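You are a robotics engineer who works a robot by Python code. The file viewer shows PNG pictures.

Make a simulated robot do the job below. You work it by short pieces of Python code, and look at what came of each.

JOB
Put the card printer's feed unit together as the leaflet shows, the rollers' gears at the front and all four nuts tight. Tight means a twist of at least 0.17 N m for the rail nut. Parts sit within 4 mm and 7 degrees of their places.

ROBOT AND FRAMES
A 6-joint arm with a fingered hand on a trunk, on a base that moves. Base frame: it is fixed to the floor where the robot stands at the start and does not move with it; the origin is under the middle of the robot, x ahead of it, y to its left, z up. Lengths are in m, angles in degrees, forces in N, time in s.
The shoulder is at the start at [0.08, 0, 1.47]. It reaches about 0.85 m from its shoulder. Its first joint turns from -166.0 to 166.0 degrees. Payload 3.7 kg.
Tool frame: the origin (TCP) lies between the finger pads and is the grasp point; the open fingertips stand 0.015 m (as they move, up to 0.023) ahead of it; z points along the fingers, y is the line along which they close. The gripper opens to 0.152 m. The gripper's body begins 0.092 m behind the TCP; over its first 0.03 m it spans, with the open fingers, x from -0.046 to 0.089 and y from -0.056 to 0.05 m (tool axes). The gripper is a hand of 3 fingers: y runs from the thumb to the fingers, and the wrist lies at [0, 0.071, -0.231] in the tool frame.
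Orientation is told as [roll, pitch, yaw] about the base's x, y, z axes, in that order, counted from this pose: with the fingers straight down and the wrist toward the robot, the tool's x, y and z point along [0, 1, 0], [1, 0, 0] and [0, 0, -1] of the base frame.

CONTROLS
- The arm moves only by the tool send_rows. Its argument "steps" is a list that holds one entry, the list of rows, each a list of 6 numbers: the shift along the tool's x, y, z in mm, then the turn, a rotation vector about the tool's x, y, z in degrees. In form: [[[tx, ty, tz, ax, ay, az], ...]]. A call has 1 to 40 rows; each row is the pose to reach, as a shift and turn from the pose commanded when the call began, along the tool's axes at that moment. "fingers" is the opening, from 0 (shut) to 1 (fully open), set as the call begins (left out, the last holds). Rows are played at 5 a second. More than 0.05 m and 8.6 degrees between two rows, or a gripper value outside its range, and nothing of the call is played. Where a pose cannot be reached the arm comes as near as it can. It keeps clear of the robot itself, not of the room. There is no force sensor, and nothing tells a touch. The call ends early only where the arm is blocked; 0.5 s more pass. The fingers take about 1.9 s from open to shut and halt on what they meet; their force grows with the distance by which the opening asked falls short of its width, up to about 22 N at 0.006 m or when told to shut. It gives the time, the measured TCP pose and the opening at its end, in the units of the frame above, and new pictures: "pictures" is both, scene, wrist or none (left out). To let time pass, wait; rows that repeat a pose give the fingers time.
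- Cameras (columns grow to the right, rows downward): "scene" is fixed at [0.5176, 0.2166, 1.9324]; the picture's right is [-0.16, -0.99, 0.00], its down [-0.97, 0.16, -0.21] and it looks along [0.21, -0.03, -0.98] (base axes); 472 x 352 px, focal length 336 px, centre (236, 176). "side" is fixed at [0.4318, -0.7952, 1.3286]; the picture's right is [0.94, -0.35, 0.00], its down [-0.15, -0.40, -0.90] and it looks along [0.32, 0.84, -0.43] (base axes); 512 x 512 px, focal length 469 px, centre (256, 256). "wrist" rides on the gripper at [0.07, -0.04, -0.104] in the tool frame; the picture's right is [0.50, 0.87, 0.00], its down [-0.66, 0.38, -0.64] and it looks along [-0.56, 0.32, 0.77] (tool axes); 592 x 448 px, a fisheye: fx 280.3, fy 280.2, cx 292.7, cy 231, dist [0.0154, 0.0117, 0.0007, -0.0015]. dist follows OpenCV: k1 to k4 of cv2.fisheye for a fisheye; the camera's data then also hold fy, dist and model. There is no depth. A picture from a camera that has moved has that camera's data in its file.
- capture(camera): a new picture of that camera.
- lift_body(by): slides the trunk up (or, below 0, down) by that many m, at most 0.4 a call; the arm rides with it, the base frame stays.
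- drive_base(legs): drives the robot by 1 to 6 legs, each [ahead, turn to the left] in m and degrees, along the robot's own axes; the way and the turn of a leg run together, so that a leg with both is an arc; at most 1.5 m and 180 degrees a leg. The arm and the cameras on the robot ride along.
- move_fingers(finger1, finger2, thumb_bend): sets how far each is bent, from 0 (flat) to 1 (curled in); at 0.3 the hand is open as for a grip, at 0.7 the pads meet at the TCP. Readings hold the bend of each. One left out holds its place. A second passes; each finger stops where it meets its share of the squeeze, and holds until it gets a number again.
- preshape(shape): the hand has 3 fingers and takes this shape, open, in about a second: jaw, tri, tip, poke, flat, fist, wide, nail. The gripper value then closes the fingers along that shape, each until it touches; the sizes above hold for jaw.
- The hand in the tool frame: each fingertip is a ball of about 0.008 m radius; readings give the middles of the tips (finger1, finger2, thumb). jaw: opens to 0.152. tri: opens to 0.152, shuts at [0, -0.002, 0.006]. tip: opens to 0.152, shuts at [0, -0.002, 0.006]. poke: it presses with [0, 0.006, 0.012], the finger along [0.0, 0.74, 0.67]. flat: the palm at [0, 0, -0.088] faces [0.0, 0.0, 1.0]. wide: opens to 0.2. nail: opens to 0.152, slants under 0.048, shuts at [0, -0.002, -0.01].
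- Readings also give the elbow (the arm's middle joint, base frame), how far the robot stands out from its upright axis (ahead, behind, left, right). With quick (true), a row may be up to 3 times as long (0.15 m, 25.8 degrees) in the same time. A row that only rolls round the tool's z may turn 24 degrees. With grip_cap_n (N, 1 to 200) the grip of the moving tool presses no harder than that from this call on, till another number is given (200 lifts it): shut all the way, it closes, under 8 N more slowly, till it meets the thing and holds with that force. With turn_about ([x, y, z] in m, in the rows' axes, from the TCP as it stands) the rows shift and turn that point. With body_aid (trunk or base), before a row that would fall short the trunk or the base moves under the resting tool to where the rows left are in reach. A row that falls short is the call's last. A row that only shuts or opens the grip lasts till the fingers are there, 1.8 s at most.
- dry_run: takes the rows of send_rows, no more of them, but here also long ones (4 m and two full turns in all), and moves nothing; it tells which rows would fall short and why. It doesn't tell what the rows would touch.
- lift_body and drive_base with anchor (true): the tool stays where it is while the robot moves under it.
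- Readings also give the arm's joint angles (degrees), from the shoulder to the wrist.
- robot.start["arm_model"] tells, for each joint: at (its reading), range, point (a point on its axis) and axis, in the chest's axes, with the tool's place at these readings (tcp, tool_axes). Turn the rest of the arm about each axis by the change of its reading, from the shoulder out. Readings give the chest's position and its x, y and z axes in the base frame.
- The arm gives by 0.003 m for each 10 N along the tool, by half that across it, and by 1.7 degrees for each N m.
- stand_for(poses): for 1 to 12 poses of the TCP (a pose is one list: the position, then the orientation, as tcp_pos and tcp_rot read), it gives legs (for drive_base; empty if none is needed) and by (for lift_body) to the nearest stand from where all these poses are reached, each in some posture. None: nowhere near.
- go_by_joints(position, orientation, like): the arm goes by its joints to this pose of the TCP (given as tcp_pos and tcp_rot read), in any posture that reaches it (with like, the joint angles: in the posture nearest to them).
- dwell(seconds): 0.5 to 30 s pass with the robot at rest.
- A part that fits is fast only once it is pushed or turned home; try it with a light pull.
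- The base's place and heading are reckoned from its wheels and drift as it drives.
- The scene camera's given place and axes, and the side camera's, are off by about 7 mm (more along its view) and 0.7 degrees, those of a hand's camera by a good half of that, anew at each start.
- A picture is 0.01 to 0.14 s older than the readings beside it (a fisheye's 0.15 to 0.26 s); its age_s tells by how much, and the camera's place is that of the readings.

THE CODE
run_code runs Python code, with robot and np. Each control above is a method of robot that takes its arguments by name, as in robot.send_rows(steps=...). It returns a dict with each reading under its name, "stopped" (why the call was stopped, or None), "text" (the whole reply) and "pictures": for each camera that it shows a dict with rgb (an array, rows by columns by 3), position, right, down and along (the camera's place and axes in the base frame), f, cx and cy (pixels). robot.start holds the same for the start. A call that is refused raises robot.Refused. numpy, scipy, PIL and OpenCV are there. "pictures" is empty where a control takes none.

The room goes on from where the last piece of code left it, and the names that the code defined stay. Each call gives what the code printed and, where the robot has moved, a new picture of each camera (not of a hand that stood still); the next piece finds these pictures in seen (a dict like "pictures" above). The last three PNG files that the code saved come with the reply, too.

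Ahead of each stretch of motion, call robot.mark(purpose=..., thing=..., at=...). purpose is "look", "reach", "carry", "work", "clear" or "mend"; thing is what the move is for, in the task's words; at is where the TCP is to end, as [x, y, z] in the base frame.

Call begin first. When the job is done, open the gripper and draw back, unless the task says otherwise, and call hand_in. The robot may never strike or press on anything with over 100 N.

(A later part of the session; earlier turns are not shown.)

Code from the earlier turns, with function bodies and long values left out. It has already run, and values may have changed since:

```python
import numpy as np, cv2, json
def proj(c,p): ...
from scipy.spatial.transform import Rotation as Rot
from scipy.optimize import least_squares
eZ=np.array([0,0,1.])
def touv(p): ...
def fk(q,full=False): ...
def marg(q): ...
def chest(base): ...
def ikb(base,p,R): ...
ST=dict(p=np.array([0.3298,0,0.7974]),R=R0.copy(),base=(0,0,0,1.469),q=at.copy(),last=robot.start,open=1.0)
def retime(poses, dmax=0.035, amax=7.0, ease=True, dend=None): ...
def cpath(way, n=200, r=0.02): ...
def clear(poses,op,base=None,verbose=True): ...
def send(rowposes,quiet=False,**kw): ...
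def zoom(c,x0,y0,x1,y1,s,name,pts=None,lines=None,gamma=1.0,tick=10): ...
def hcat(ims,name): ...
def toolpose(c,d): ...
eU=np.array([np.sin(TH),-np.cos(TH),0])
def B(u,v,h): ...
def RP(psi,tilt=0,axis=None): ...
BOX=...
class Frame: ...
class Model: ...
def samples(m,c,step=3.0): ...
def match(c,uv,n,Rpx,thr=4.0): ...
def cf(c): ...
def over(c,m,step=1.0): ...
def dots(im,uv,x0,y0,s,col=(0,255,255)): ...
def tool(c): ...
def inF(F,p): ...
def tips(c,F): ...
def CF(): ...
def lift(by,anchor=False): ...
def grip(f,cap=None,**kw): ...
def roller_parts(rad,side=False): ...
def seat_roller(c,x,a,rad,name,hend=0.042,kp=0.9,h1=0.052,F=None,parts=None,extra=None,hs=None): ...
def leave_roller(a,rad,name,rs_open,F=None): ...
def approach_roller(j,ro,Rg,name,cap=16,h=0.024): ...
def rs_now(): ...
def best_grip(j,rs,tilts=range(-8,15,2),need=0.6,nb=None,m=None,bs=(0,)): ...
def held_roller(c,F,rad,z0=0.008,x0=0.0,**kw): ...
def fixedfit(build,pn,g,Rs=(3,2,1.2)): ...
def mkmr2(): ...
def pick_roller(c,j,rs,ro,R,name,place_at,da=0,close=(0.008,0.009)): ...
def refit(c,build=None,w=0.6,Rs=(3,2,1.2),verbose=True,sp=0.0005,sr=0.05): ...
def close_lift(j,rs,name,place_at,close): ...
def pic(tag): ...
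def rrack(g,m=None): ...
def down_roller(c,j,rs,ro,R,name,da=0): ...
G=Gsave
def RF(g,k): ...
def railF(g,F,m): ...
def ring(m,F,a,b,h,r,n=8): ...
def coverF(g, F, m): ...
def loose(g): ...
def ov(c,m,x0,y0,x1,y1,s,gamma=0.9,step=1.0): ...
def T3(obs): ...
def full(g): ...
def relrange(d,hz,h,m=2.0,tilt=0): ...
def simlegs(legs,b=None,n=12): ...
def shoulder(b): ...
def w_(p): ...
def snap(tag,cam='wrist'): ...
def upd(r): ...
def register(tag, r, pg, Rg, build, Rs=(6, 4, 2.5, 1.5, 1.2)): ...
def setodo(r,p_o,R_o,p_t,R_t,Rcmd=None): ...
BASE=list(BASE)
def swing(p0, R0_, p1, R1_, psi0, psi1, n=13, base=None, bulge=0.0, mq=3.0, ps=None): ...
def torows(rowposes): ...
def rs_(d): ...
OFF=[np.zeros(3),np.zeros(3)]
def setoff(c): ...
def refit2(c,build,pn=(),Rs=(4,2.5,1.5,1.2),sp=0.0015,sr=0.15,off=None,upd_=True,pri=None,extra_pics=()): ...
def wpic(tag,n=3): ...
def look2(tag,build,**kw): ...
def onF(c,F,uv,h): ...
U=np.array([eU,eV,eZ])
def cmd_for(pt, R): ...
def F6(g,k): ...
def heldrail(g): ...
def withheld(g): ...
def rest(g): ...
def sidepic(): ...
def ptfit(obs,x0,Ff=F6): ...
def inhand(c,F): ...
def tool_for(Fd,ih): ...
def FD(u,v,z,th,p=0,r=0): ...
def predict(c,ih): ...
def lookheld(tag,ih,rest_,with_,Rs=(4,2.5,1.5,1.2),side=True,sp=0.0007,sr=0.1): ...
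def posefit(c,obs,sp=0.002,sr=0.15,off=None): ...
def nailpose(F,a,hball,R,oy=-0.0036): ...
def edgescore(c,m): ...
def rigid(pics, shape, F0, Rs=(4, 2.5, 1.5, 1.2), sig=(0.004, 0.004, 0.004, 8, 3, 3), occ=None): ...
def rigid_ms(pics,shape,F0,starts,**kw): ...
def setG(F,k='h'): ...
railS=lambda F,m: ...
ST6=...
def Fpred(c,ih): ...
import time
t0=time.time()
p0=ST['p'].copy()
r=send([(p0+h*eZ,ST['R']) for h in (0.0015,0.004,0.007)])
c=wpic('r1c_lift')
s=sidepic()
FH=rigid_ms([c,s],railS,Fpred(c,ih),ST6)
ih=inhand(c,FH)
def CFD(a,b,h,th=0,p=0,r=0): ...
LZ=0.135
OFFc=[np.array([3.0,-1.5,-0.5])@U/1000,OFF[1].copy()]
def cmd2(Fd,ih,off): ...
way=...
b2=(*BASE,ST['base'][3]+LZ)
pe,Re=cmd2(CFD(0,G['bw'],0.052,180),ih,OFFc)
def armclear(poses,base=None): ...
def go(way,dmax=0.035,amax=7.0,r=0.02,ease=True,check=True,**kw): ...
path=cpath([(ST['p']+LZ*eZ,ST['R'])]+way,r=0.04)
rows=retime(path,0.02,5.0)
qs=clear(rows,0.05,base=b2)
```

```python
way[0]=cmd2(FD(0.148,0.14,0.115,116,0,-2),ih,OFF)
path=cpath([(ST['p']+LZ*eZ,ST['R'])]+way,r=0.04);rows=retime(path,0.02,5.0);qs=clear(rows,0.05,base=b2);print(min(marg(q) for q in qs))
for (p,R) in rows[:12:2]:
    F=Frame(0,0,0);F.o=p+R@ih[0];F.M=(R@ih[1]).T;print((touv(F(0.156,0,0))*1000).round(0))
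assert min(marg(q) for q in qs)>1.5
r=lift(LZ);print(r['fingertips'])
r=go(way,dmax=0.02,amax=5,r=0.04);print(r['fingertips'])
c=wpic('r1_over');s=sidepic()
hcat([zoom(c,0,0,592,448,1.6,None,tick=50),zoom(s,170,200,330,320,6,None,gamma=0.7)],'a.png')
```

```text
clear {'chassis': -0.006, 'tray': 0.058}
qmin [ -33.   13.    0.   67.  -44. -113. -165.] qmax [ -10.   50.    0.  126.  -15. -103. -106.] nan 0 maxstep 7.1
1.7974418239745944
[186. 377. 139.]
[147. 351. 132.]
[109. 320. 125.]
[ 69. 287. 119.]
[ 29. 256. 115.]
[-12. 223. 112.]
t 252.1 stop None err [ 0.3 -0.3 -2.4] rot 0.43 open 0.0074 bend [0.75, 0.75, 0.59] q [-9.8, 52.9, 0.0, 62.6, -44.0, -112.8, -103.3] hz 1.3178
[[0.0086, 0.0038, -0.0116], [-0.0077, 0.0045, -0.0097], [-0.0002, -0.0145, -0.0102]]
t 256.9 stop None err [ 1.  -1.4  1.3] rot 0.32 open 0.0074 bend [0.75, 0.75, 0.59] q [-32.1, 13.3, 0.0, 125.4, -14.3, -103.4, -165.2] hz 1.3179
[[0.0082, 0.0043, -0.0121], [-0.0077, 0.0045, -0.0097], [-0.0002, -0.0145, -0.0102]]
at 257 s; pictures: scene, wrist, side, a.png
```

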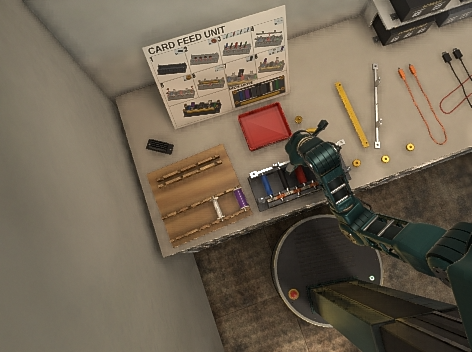

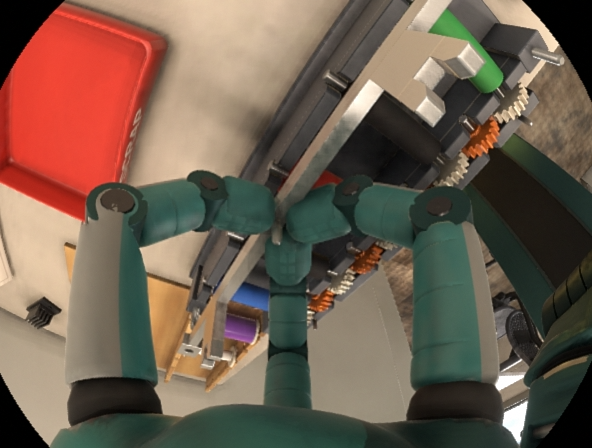

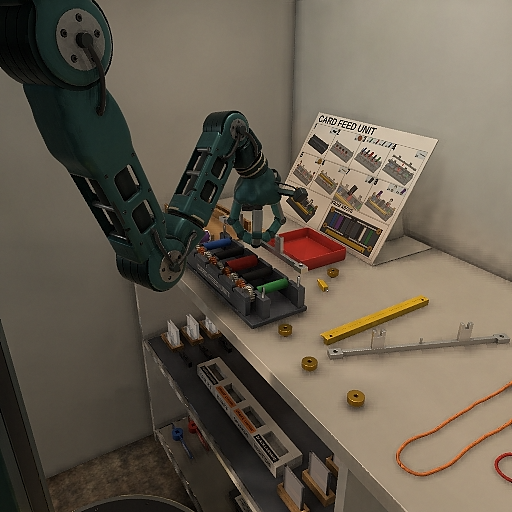

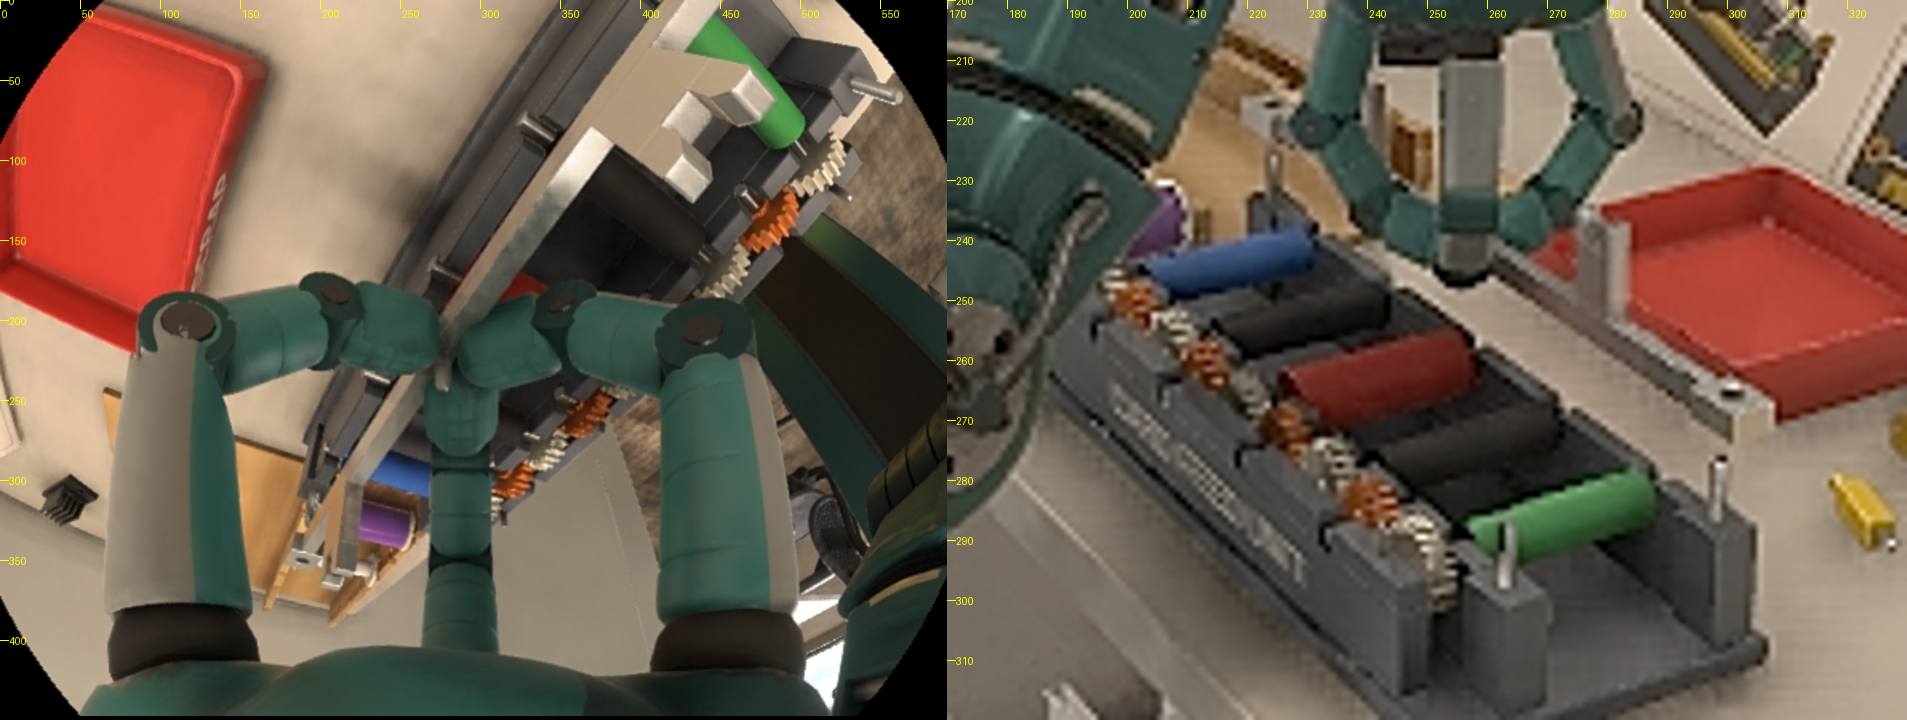

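```python
def chassisF(F,m):
    g=G;p=g['p']
    m.box(F,-g['la'],g['la'],g['lb0'],g['lb1'],0,g['hp'])
    ai=g['sx']-g['pa'];kw=(g['wt'],g['wb'],g['nd'])
    m.wall(F,-ai,ai,g['bw']-g['t']/2,g['bw']+g['t']/2,g['hp'],g['hw'],np.arange(-2,3)*p,*kw)
    m.wall(F,-ai,ai,-g['bw']-g['t']/2,-g['bw']+g['t']/2,g['hp'],g['hw'],np.arange(-4,5)*p/2,*kw)
    m.wall(F,-g['ao'],g['ao'],g['bo2'],g['bo1'],g['hp'],g['hw'],np.arange(-3,4,2)*p/2,*kw)
    for sa in (-1,1):
        for sb in (-1,1): m.box(F,sa*g['sx']-g['pa'],sa*g['sx']+g['pa'],sb*g['bw']-g['pb'],sb*g['bw']+g['pb'],g['hp'],g['hw'],vert=True)
    for i in range(-2,3):
        r_=0.011 if i==0 else 0.0085;m.box(F,i*p-r_,i*p+r_,-0.032,0.032,0.0407-r_,0.0407+r_,top=False)
    m.box(F,-0.126,0.126,-0.053,-0.045,0.027,0.054,top=False)
    return m
def setpose(c,p,R):
    p0,R0_=toolpose(c,np.zeros(6));c['d']=np.r_[p-p0,np.degrees(Rot.from_matrix(R@R0_.T).as_rotvec())]
def campose(c,shape,F,starts,occ=None,off=None,sig=(0.003,0.003,0.002,0.3,0.3,0.4),Rs=(4,2.5,1.5,1.2),upd_=True):
    off=off or OFF;p=c['cp']+off[0];R=Rot.from_rotvec(off[1]).as_matrix()@c['cR'];setpose(c,p,R)
    # fit about the TCP so that the priors are those of the hand
    Fa=Frame(0,0,0);Fa.o=p.copy();Fa.M=F.M.copy();dl=(F.o-p)@F.M.T
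    def sh(Fx,m):
        F2=Frame(0,0,0);F2.o=Fx.o+dl@Fx.M;F2.M=Fx.M;return shape(F2,m)
    Fb=rigid_ms([c],sh,Fa,starts,sig=sig,occ=occ,Rs=Rs);Q=Fa.M.T@Fb.M
    setpose(c,Fa.o+Q@(p-Fb.o),Q@R);p,R=tool(c)
    print(c['tag'],'true-cmd',(U@(p-c['cp'])*1000).round(1),np.degrees(U@Rot.from_matrix(R@c['cR'].T).as_rotvec()).round(2))
    if upd_: setoff(c)
S3=[(0,0,0,0,0,0)]+[tuple(np.r_[np.eye(3)[i]*s_*2.5,0,0,0]) for i in range(3) for s_ in (-1,1)]
def sidepose(s,occ=None):
    F=CF();Fb=rigid([s],chassisF,F,Rs=(2,1.5,1.2),sig=(0.001,0.001,0.001,0.1,0.1,0.1),occ=occ)[0];print('side sees chassis off',(inF(F,Fb.o)*1000).round(2),np.degrees(Rot.from_matrix(Fb.M.T@F.M).as_rotvec()).round(2))
def holes(FH,sb):
    F=CF();out=[]
    for sa in (-1,1):
        q=inF(F,FH(sa*G['Lh'],0,0));out.append([(q[0]-np.sign(q[0])*G['Lh'])*1000,(q[1]-sb*G['bw'])*1000,q[2]*1000])
    out=sorted(out,key=lambda o:0);return np.round(out,1)
setpose(c,c['cp']+OFFc[0],Rot.from_rotvec(OFFc[1]).as_matrix()@c['cR']);occ=railS(Fpred(c,ih),Model())
campose(c,chassisF,CF(),S3,occ=occ,off=OFFc);sidepose(s,occ)
FH=rigid_ms([c,s],railS,Fpred(c,ih),ST6[:5]);setG(FH);print(tips(c,FH));print('right,left hole',holes(FH,1))
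FHw=rigid([c],railS,FH,Rs=(2,1.2))[0];print('wrist only',holes(FHw,1))
def both(FH):
    m=chassisF(CF(),Model());return railS(FH,m)
def studl(c):
    F=CF();return [(proj(cf(c),np.array([F(sa*G['sx'],sb*G['bw'],h) for h in (G['hw'],G['hs'])])),(0,255,0)) for sa in (-1,1) for sb in (-1,1)]
def ov2(c,m,x0,y0,x1,y1,s,gamma=0.8,lines=None): return dots(zoom(c,x0,y0,x1,y1,s,None,gamma=gamma,lines=studl(c)+(lines or [])),over(c,m,1.0),x0,y0,s,(255,0,255))
hcat([ov2(c,both(FH),160,0,580,390,2.4),ov2(s,both(FH),205,205,320,315,8)],'a.png')
```

```text
scores [736, 736, 736, 735, 687, 590, 487]
r1_over true-cmd [4.  0.4 1.5] [-0.2   0.06 -0.38]
side sees chassis off [ 0.23 -0.01 -0.01] [0.01 0.04 0.02]
scores [722, 655, 542, 507, 393]
pose [   0.79   39.57   79.06 -179.54   -0.38   -0.76]
[[-7.7  9.3 12.5]
 [ 8.2  9.7 10. ]
 [ 0.8 -9.3  9.4]]
right,left hole [[ 0.8  3.6 81. ]
 [ 0.8  0.5 79.1]]
wrist only [[ 0.8  3.7 81.2]
 [ 0.8  0.4 79. ]]
at 257 s; pictures: a.png
```

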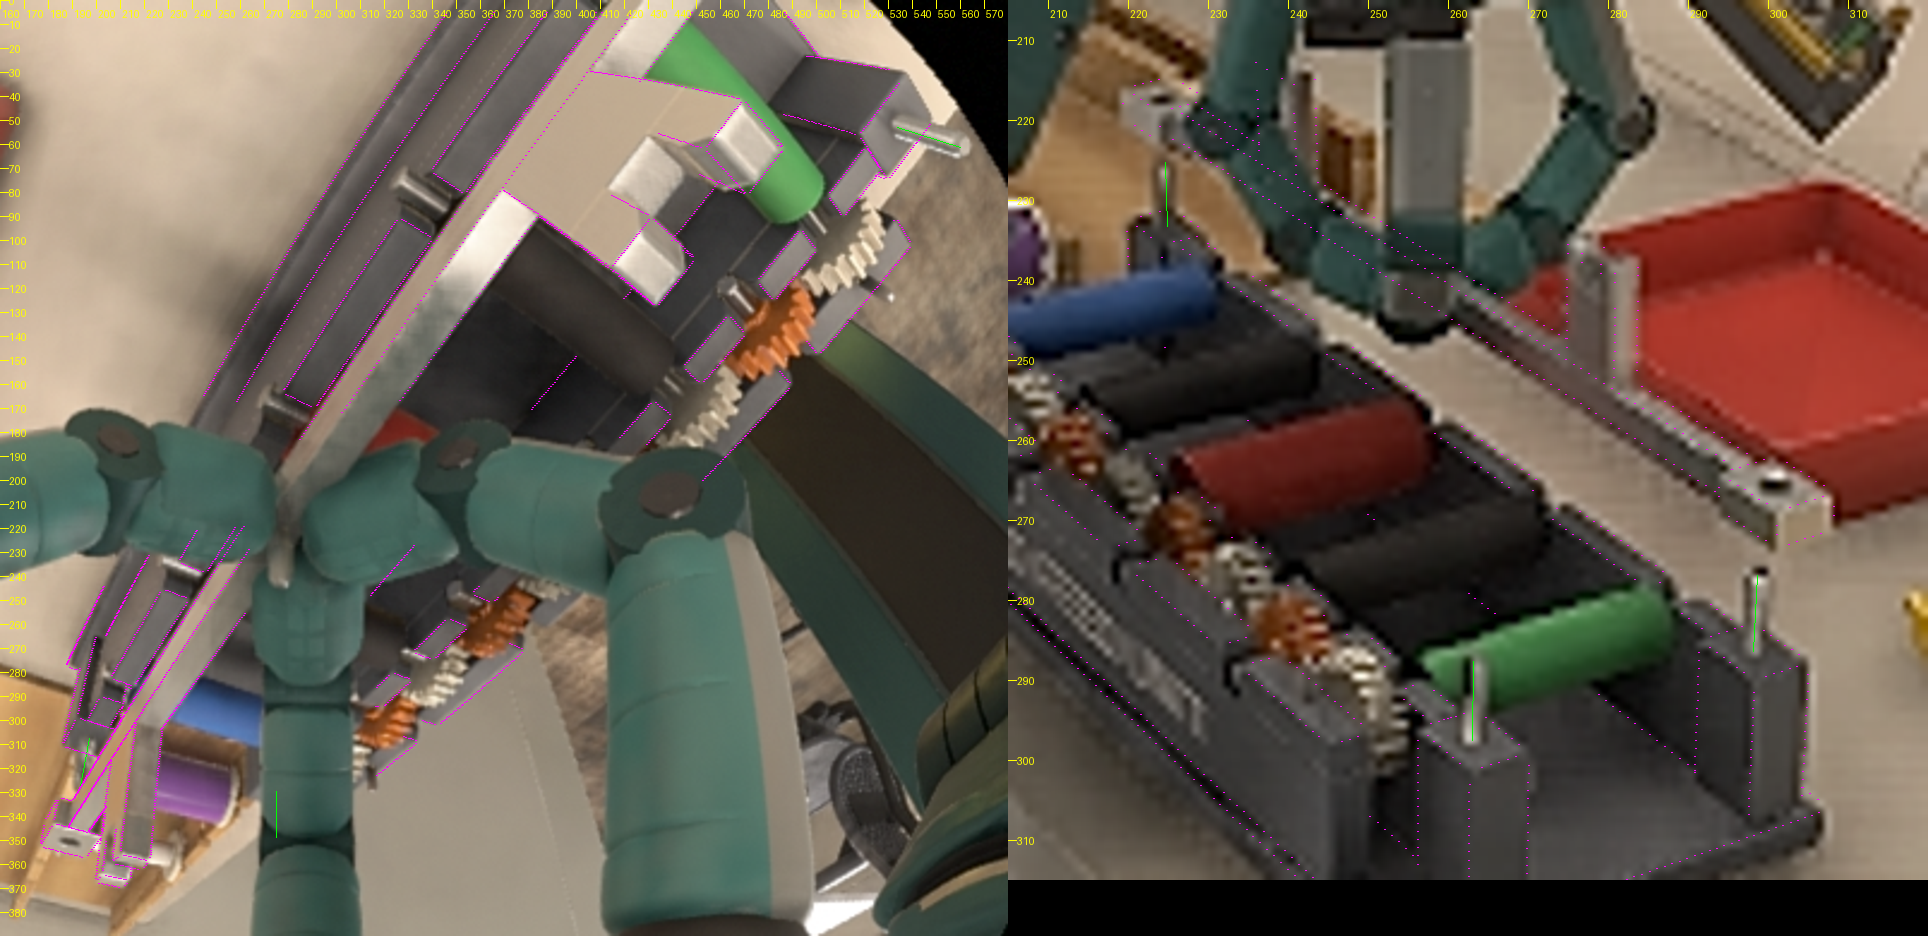

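```python
def measure(tag,ih,shape=railS,starts=None,base=chassisF):
    c=wpic(tag);s=sidepic();setpose(c,c['cp']+OFF[0],Rot.from_rotvec(OFF[1]).as_matrix()@c['cR']);occ=shape(Fpred(c,ih),Model())
    campose(c,base,CF(),S3[:5],occ=occ,sig=(0.0015,0.0015,0.0015,0.15,0.15,0.2),Rs=(3,2,1.2))
    FH=rigid_ms([c,s],shape,Fpred(c,ih),starts or [(0,0,0,0,0,0),(0,0,0,0,1,0),(0,0,0,0,-1,0),(0,0,0,0,0,0.8),(0,0,0,0,0,-0.8)]);setG(FH)
    return c,s,FH,inhand(c,FH)
ih=inhand(c,FH)
pc,Rc=cmd_for(*tool_for(CFD(0,G['bw'],0.0712,180),ih))
r=go([(pc+0.003*eZ,Rc),(pc,Rc)],dmax=0.004,amax=1,r=0.002)
c,s,FH,ih=measure('r1_a',ih);print('right,left hole',holes(FH,1))
hcat([ov2(c,both(FH),160,270,260,380,8),ov2(s,both(FH),205,205,320,315,8)],'a.png')
```

```text
t 257.9 stop None err [1.  0.1 0.5] rot 0.11 open 0.0074 bend [0.75, 0.75, 0.59] q [-32.2, 12.2, 0.0, 124.4, -14.3, -102.0, -164.1] hz 1.3179
scores [743, 645, 553, 547, 544]
r1_a true-cmd [ 3.8 -0.6  0.5] [-0.01 -0.03 -0.3 ]
scores [742, 742, 742, 741, 737]
pose [ -0.23  36.61  69.22 179.91  -0.07  -0.31]
right,left hole [[-0.2 -0.7 70.3]
 [-0.2 -1.1 70. ]]
at 258 s; pictures: scene, wrist, side, a.png
```

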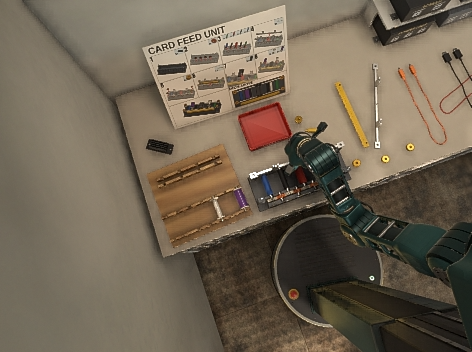

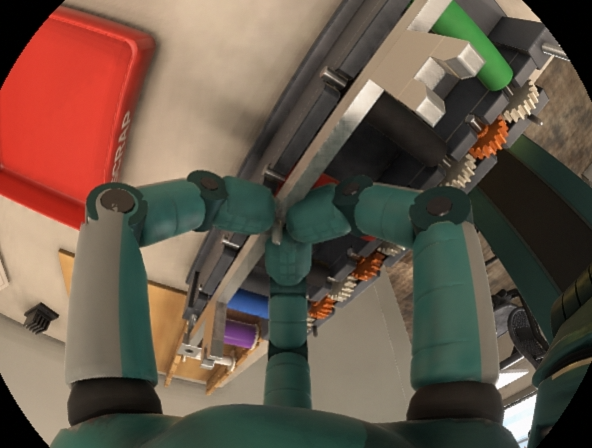

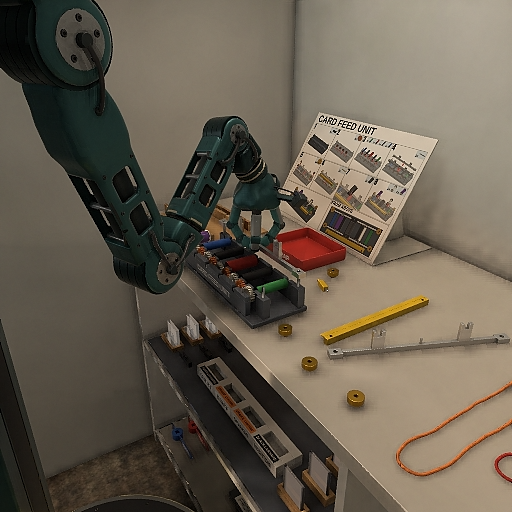

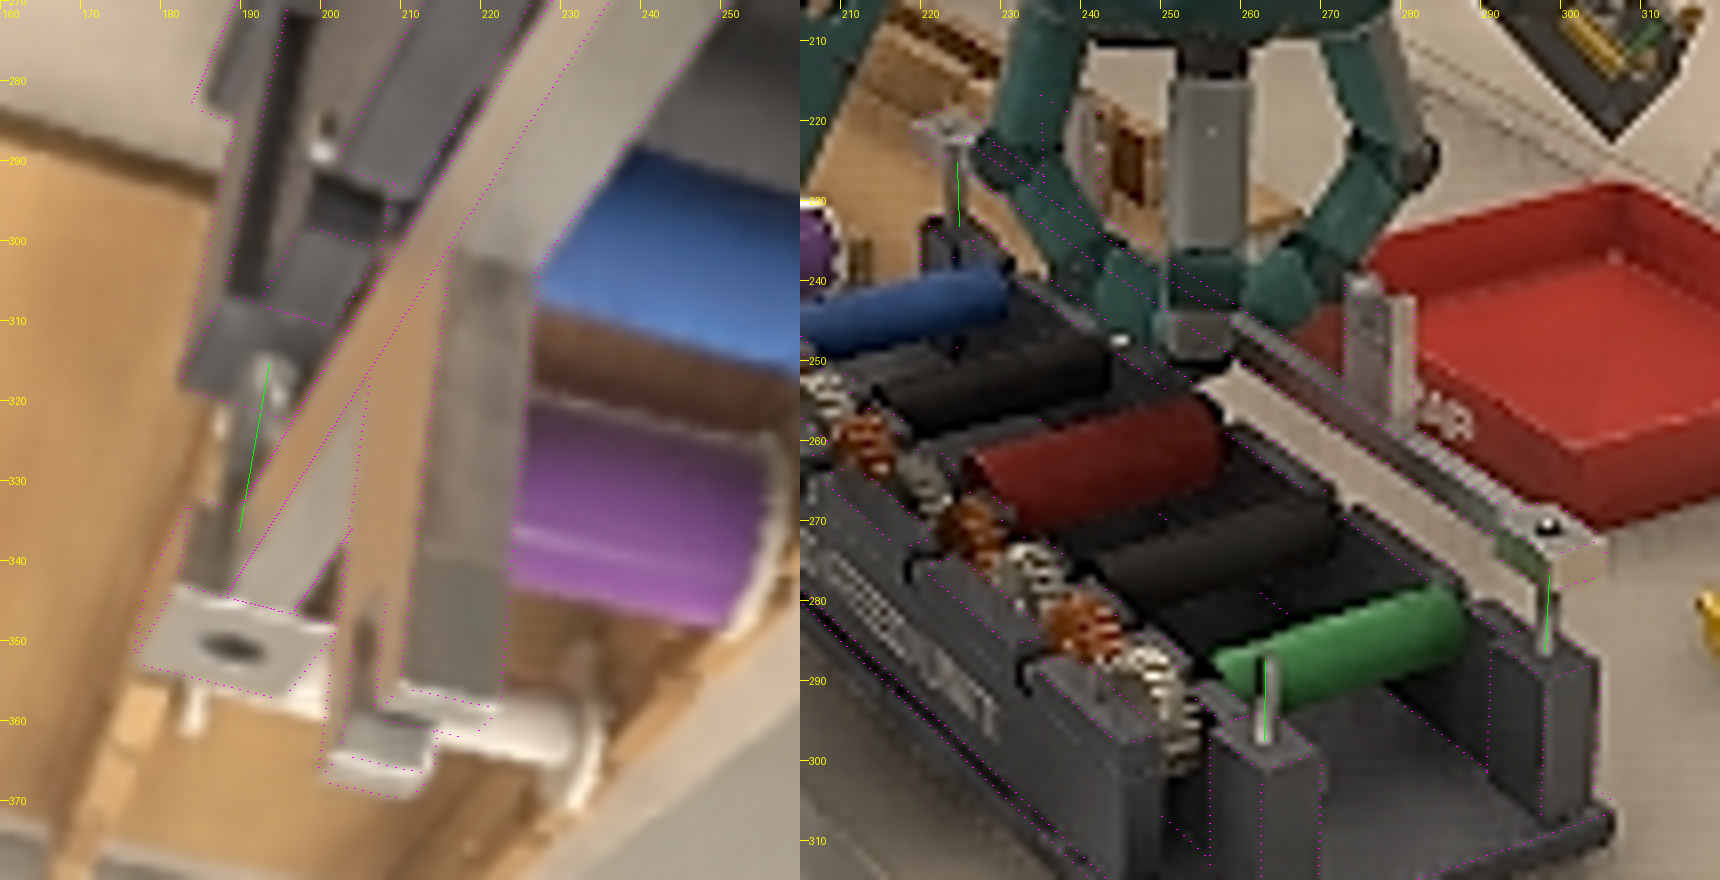

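```python
F=CF();p0=ST['p'].copy();d=np.array([0.0002,0.0011,0])@F.M
r=send([(p0+d,ST['R']),(p0+d-0.001*eZ,ST['R']),(p0+d-0.003*eZ,ST['R']),(p0+d-0.005*eZ,ST['R'])])
c,s,FH,ih=measure('r1_b',ih);print('right,left hole',holes(FH,1));print(tips(c,FH))
hcat([ov2(c,both(FH),160,270,260,380,8),ov2(s,both(FH),205,205,320,315,8)],'a.png')
```

```text
t 259.0 stop None err [ 0.  -0.9 -0.1] rot 0.3 open 0.0072 bend [0.75, 0.75, 0.59] q [-32.0, 11.9, 0.0, 123.7, -14.2, -101.1, -163.9] hz 1.3178
scores [682, 670, 590, 496, 450]
r1_b true-cmd [ 4.  -0.2  1.2] [-0.01 -0.03 -0.3 ]
scores [729, 729, 729, 729, 729]
pose [  0.2   38.05  64.77 179.79   0.06  -0.5 ]
right,left hole [[ 0.2  0.4 65.6]
 [ 0.2  0.7 65.9]]
[[-7.6  9.2 12.8]
 [ 8.2  9.7 10.3]
 [ 0.9 -9.4  9.5]]
at 259 s; pictures: scene, wrist, side, a.png
```

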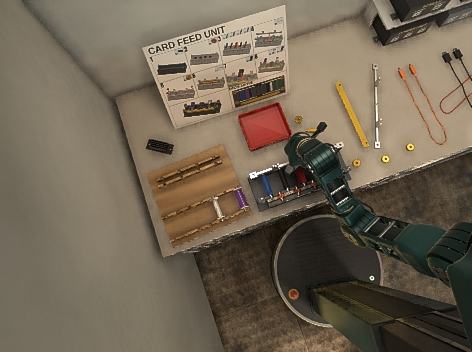

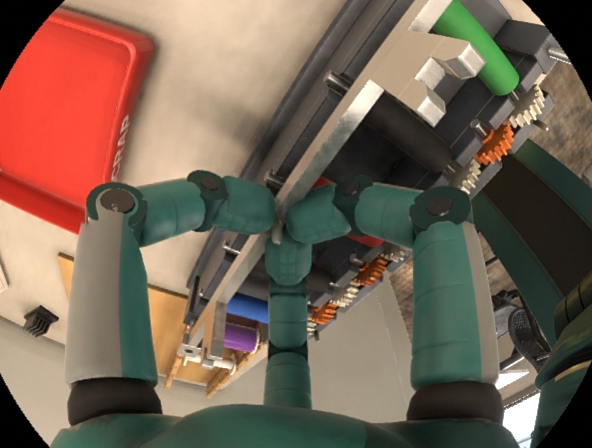

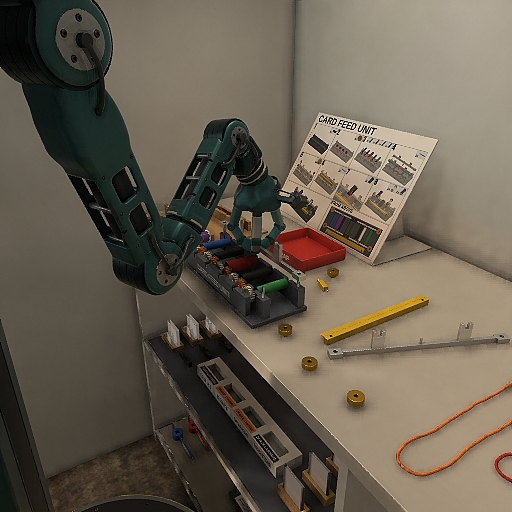

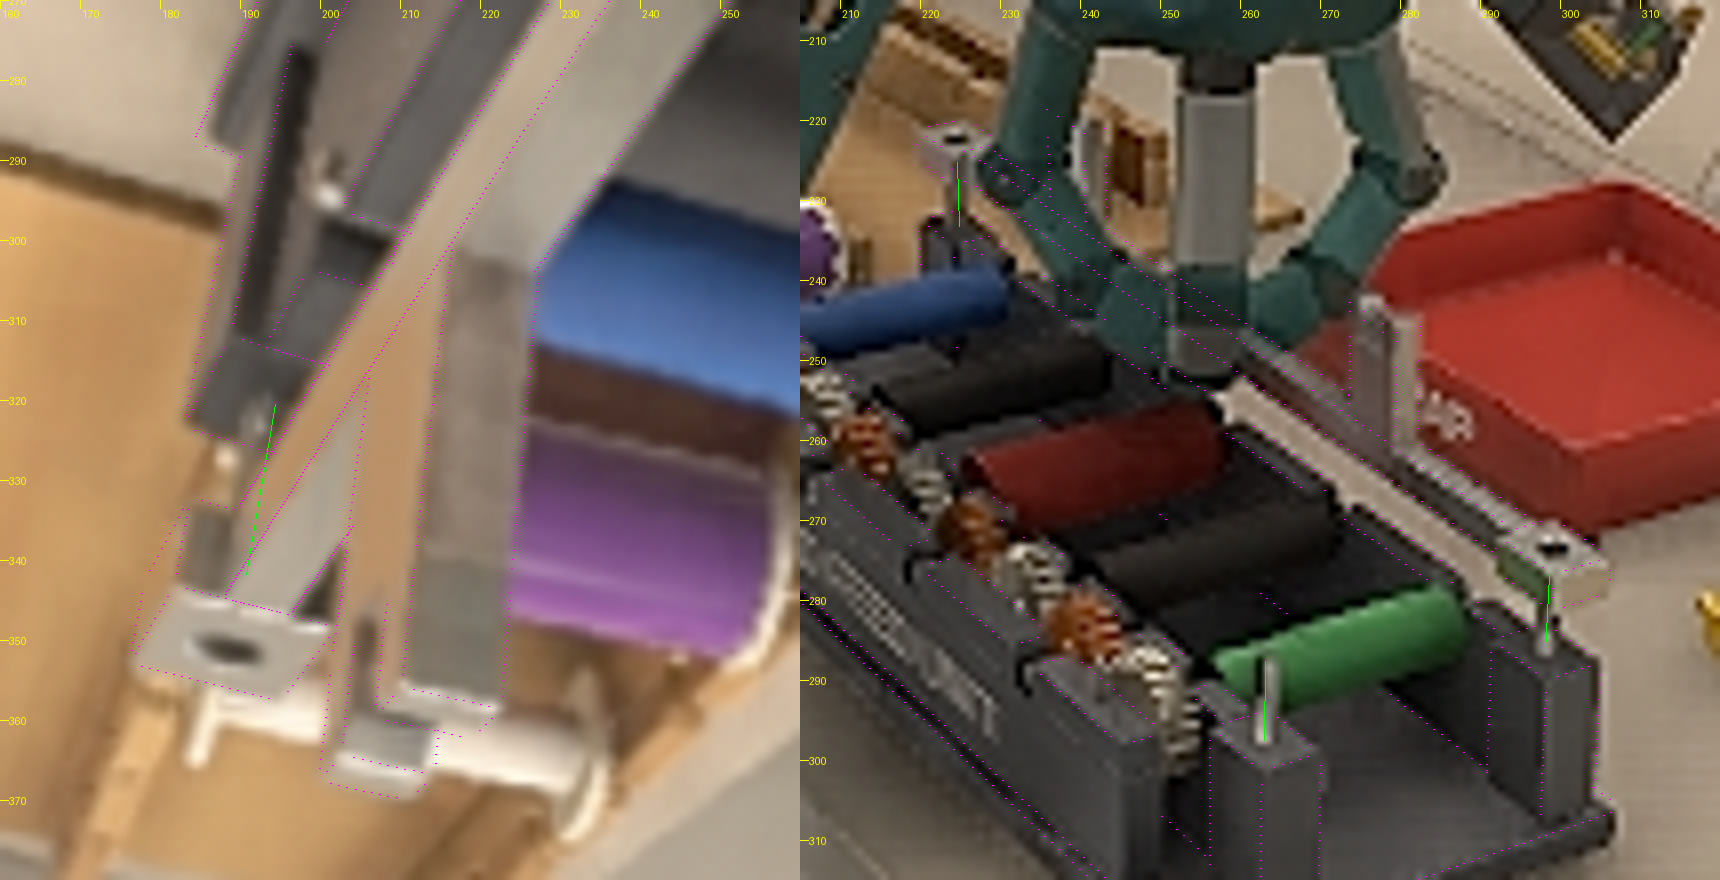

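```python
p0=ST['p'].copy();d=np.array([-0.0001,-0.0004,0])@F.M
r=send([(p0+d*k-h*eZ,ST['R']) for k,h in ((0.5,0.002),(1,0.005),(1,0.008),(1,0.011),(1,0.0125))])
c,s,FH,ih=measure('r1_c',ih);print('right,left hole',holes(FH,1));print(tips(c,FH))
hcat([ov2(c,both(FH),160,270,260,380,8),ov2(s,both(FH),205,205,320,315,8)],'a.png')
```

```text
t 260.2 stop None err [ 1.5 -0.2  1.1] rot 0.16 open 0.0072 bend [0.75, 0.75, 0.59] q [-32.2, 10.6, 0.0, 122.4, -14.1, -98.5, -163.2] hz 1.3179
scores [631, 625, 536, 431, 351]
r1_c true-cmd [3.  0.1 1.9] [-0.04 -0.03 -0.27]
scores [730, 730, 730, 728, 728]
pose [ -0.85  37.92  52.9  179.73   0.3   -0.54]
right,left hole [[-0.8  0.1 53.1]
 [-0.8  0.7 54.6]]
[[-7.6  9.2 12.9]
 [ 8.2  9.7 10.3]
 [ 0.9 -9.4  9.6]]
at 260 s; pictures: scene, wrist, side, a.png
```

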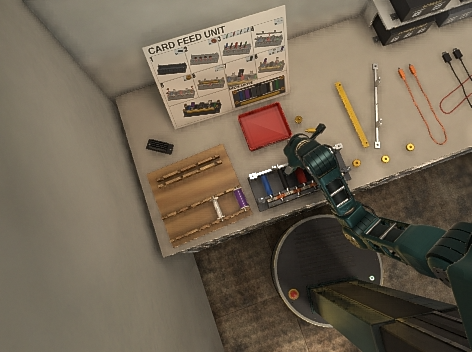

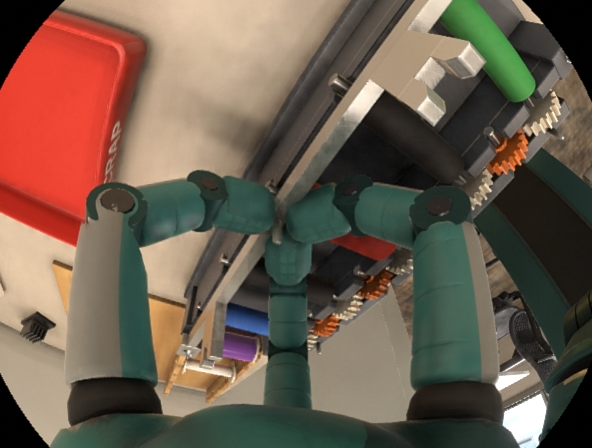

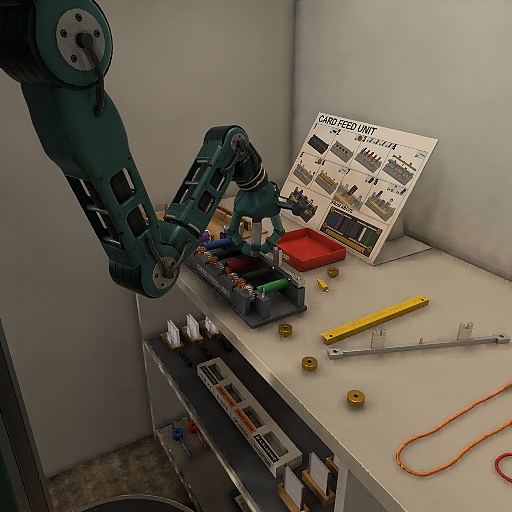

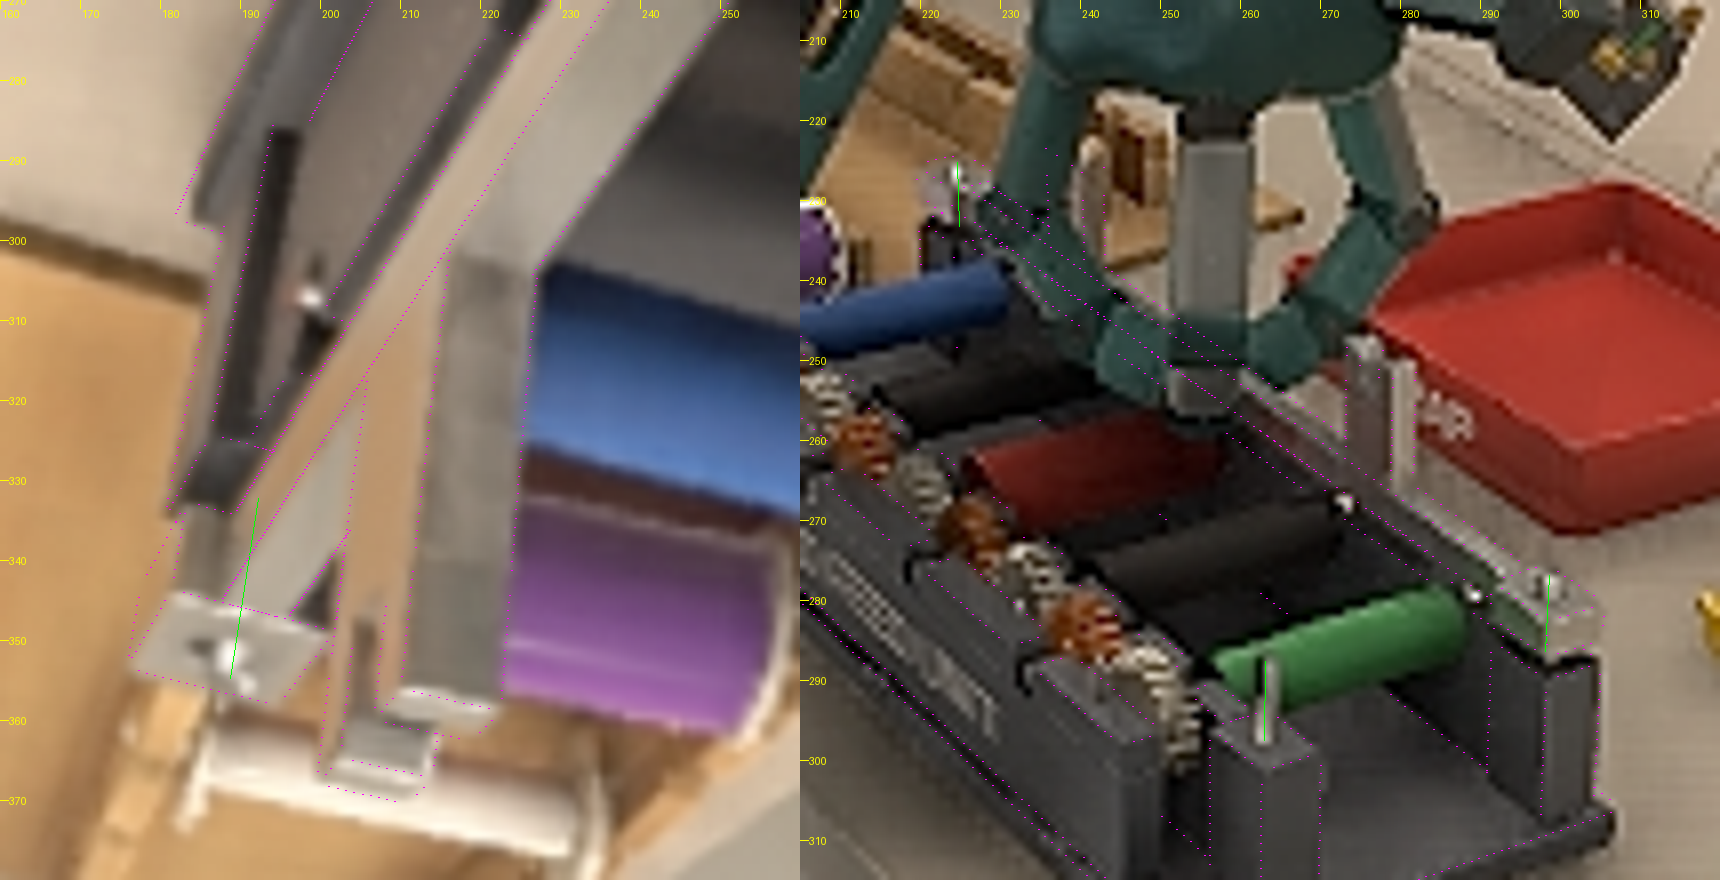

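```python
robot.mark(purpose='clear',thing='back rail',at=(ST['p']+0.05*eZ).tolist())
r=grip(0.2,6)
c=wpic('r1_done');s=sidepic();Fs=CFD(0,G['bw'],G['hw'],180)
campose(c,chassisF,CF(),S3[:5],occ=railS(Fs,Model()),sig=(0.0015,0.0015,0.0015,0.15,0.15,0.2),Rs=(3,2,1.2))
FH=rigid_ms([c,s],railS,Fs,[(0,0,0,0,0,0),(0,0,3,0,0,0),(0,0,3,0,1,0),(0,0,3,0,-1,0)]);setG(FH);print(holes(FH,1))
hcat([ov2(c,both(FH),160,0,520,390,2.4),ov2(s,both(FH),205,205,320,315,8)],'a.png')
```

```text
t 261.6 stop None err [ 1.4 -0.5  0.8] rot 0.16 open 0.0298 bend [0.68, 0.68, 0.53] q [-32.1, 10.6, 0.0, 122.4, -14.1, -98.4, -163.2] hz 1.3179
[[0.0203, 0.0121, -0.0103], [-0.0195, 0.0121, -0.0101], [-0.0001, -0.0238, -0.0099]]
scores [629, 592, 503, 478, 234]
r1_done true-cmd [ 3.7  0.1 -0.1] [-0.03  0.   -0.33]
scores [767, 731, 694, 690]
pose [ -0.28  37.78  46.47 179.7   -0.04   0.2 ]
[[-0.3 -0.1 47.5]
 [-0.2  0.6 47.3]]
at 262 s; pictures: scene, wrist, side, a.png
```

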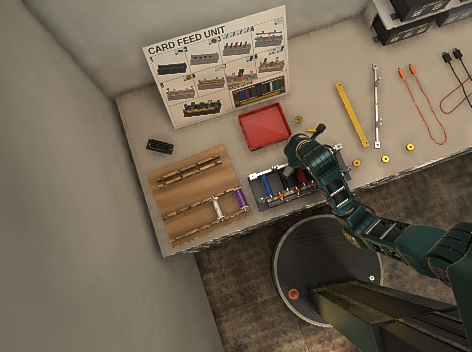

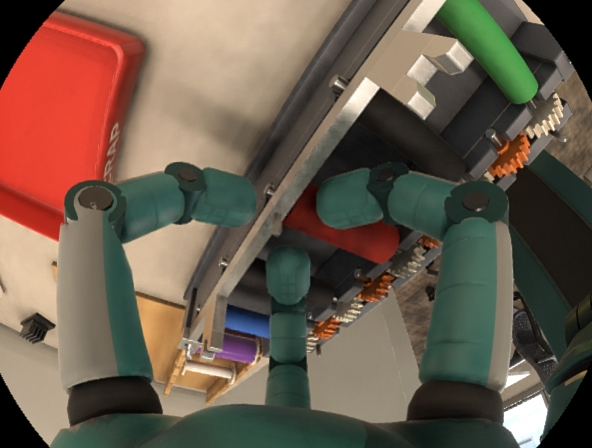

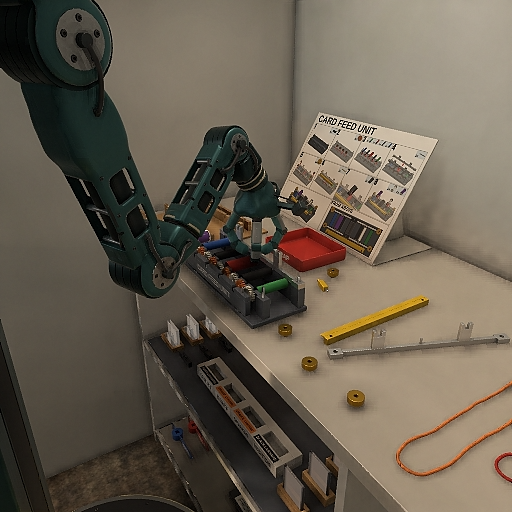

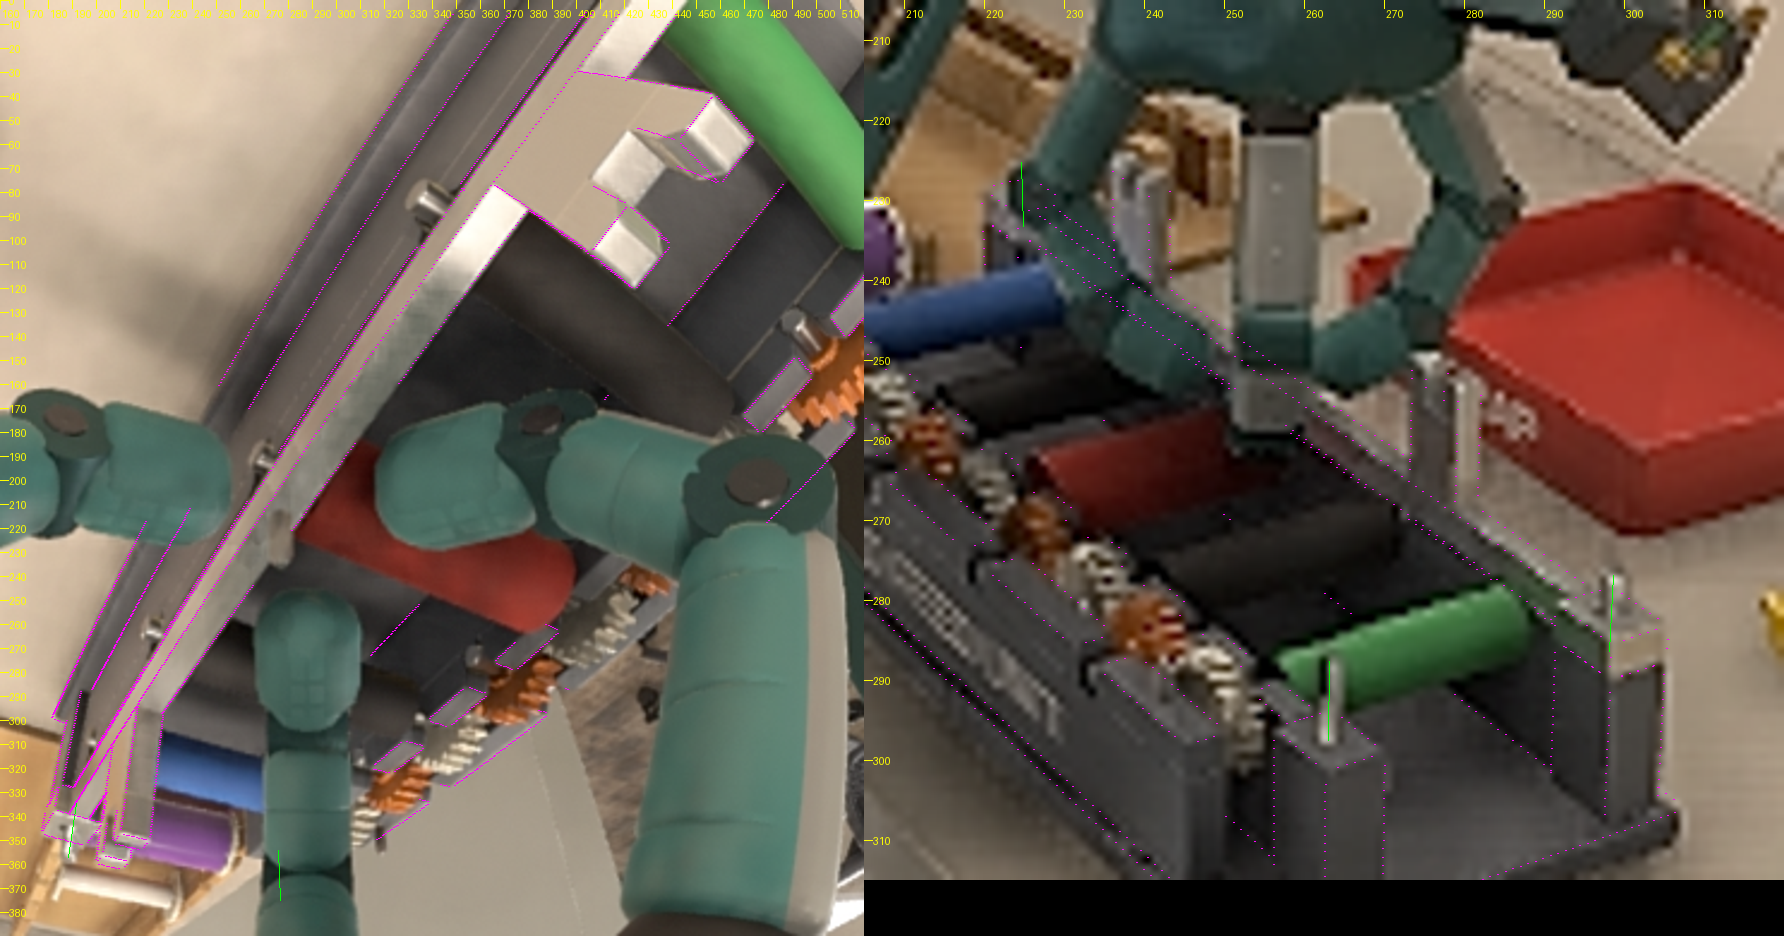

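```python
FB=FH;BOX['railB']=([-0.086,0.034,0],[0.086,0.042,0.091]);BOX.pop('rail2',None);BOX['cover']=([0.242,0.015,0],[0.262,0.263,0.008])
F2=RF(G,'r2');R2=RP(G['r2th']);OFFk=[OFF[0].copy(),OFF[1].copy()]
OFF[0]=np.array([6.0,-3.5,-0.8])@U/1000
pa,Ra=nailpose(F2,0,0.036,R2)
way=[(ST['p']+0.052*eZ,ST['R']),(B(0.2,0.07,0.10),RP(122)),(pa+0.04*eZ-0.01*eU,RP(G['r2th']+4)),(pa,Ra)]
robot.mark(purpose='reach',thing='front rail',at=nailpose(F2,0,0.0095,R2)[0].tolist())
r=go(way,dmax=0.035,amax=7.5,r=[0,0.012,0.06,0.025,0])
def benchF(F,m):
    # loose parts that are still on the bench, as one rigid set in the chassis frame F
    F0=CF()
    def mv(Fx):
        Fy=Frame(0,0,0);Fy.o=F.o+((Fx.o-F0.o)@F0.M.T)@F.M;Fy.M=Fx.M@F0.M.T@F.M;return Fy
    if 'unit' in ON: unitF(F,m)
    if 'r2' in ON: railF(G,mv(RF(G,'r2')),m)
    if 'cover' in ON: coverF(G,mv(RF(G,'cv_')),m)
    return m
MOUNT={'railB':(inF(CF(),FB.o),FB.M@CF().M.T)}
def sub(F,k):
    Fy=Frame(0,0,0);Fy.o=F.o+MOUNT[k][0]@F.M;Fy.M=MOUNT[k][1]@F.M;return Fy
def unitF(F,m):
    chassisF(F,m)
    for k in MOUNT:
        if k.startswith('rail'): railF(G,sub(F,k),m)
    return m
ON={'r2','cover'}
c=wpic('r2_low');campose(c,benchF,CF(),S3);print(tips(c,F2));ov(c,benchF(CF(),Model()),0,0,592,448,2.4).save('a.png')
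```

```text
t 265.8 stop None err [ 0.2 -0.  -2.3] rot 0.34 open 0.03 bend [0.68, 0.68, 0.53] q [9.3, 39.6, 0.0, 64.4, -41.0, -104.4, -94.8] hz 1.3179
scores [641, 467, 425, 399, 378, 287, 244]
r2_low true-cmd [ 4.4 -5.1  1.3] [-0.78  0.63 -0.16]
[[-22.3  16.5  38.8]
 [ 17.5  16.6  37.9]
 [ -2.3 -18.9  38.4]]
at 266 s; pictures: scene, wrist, side, a.png
```

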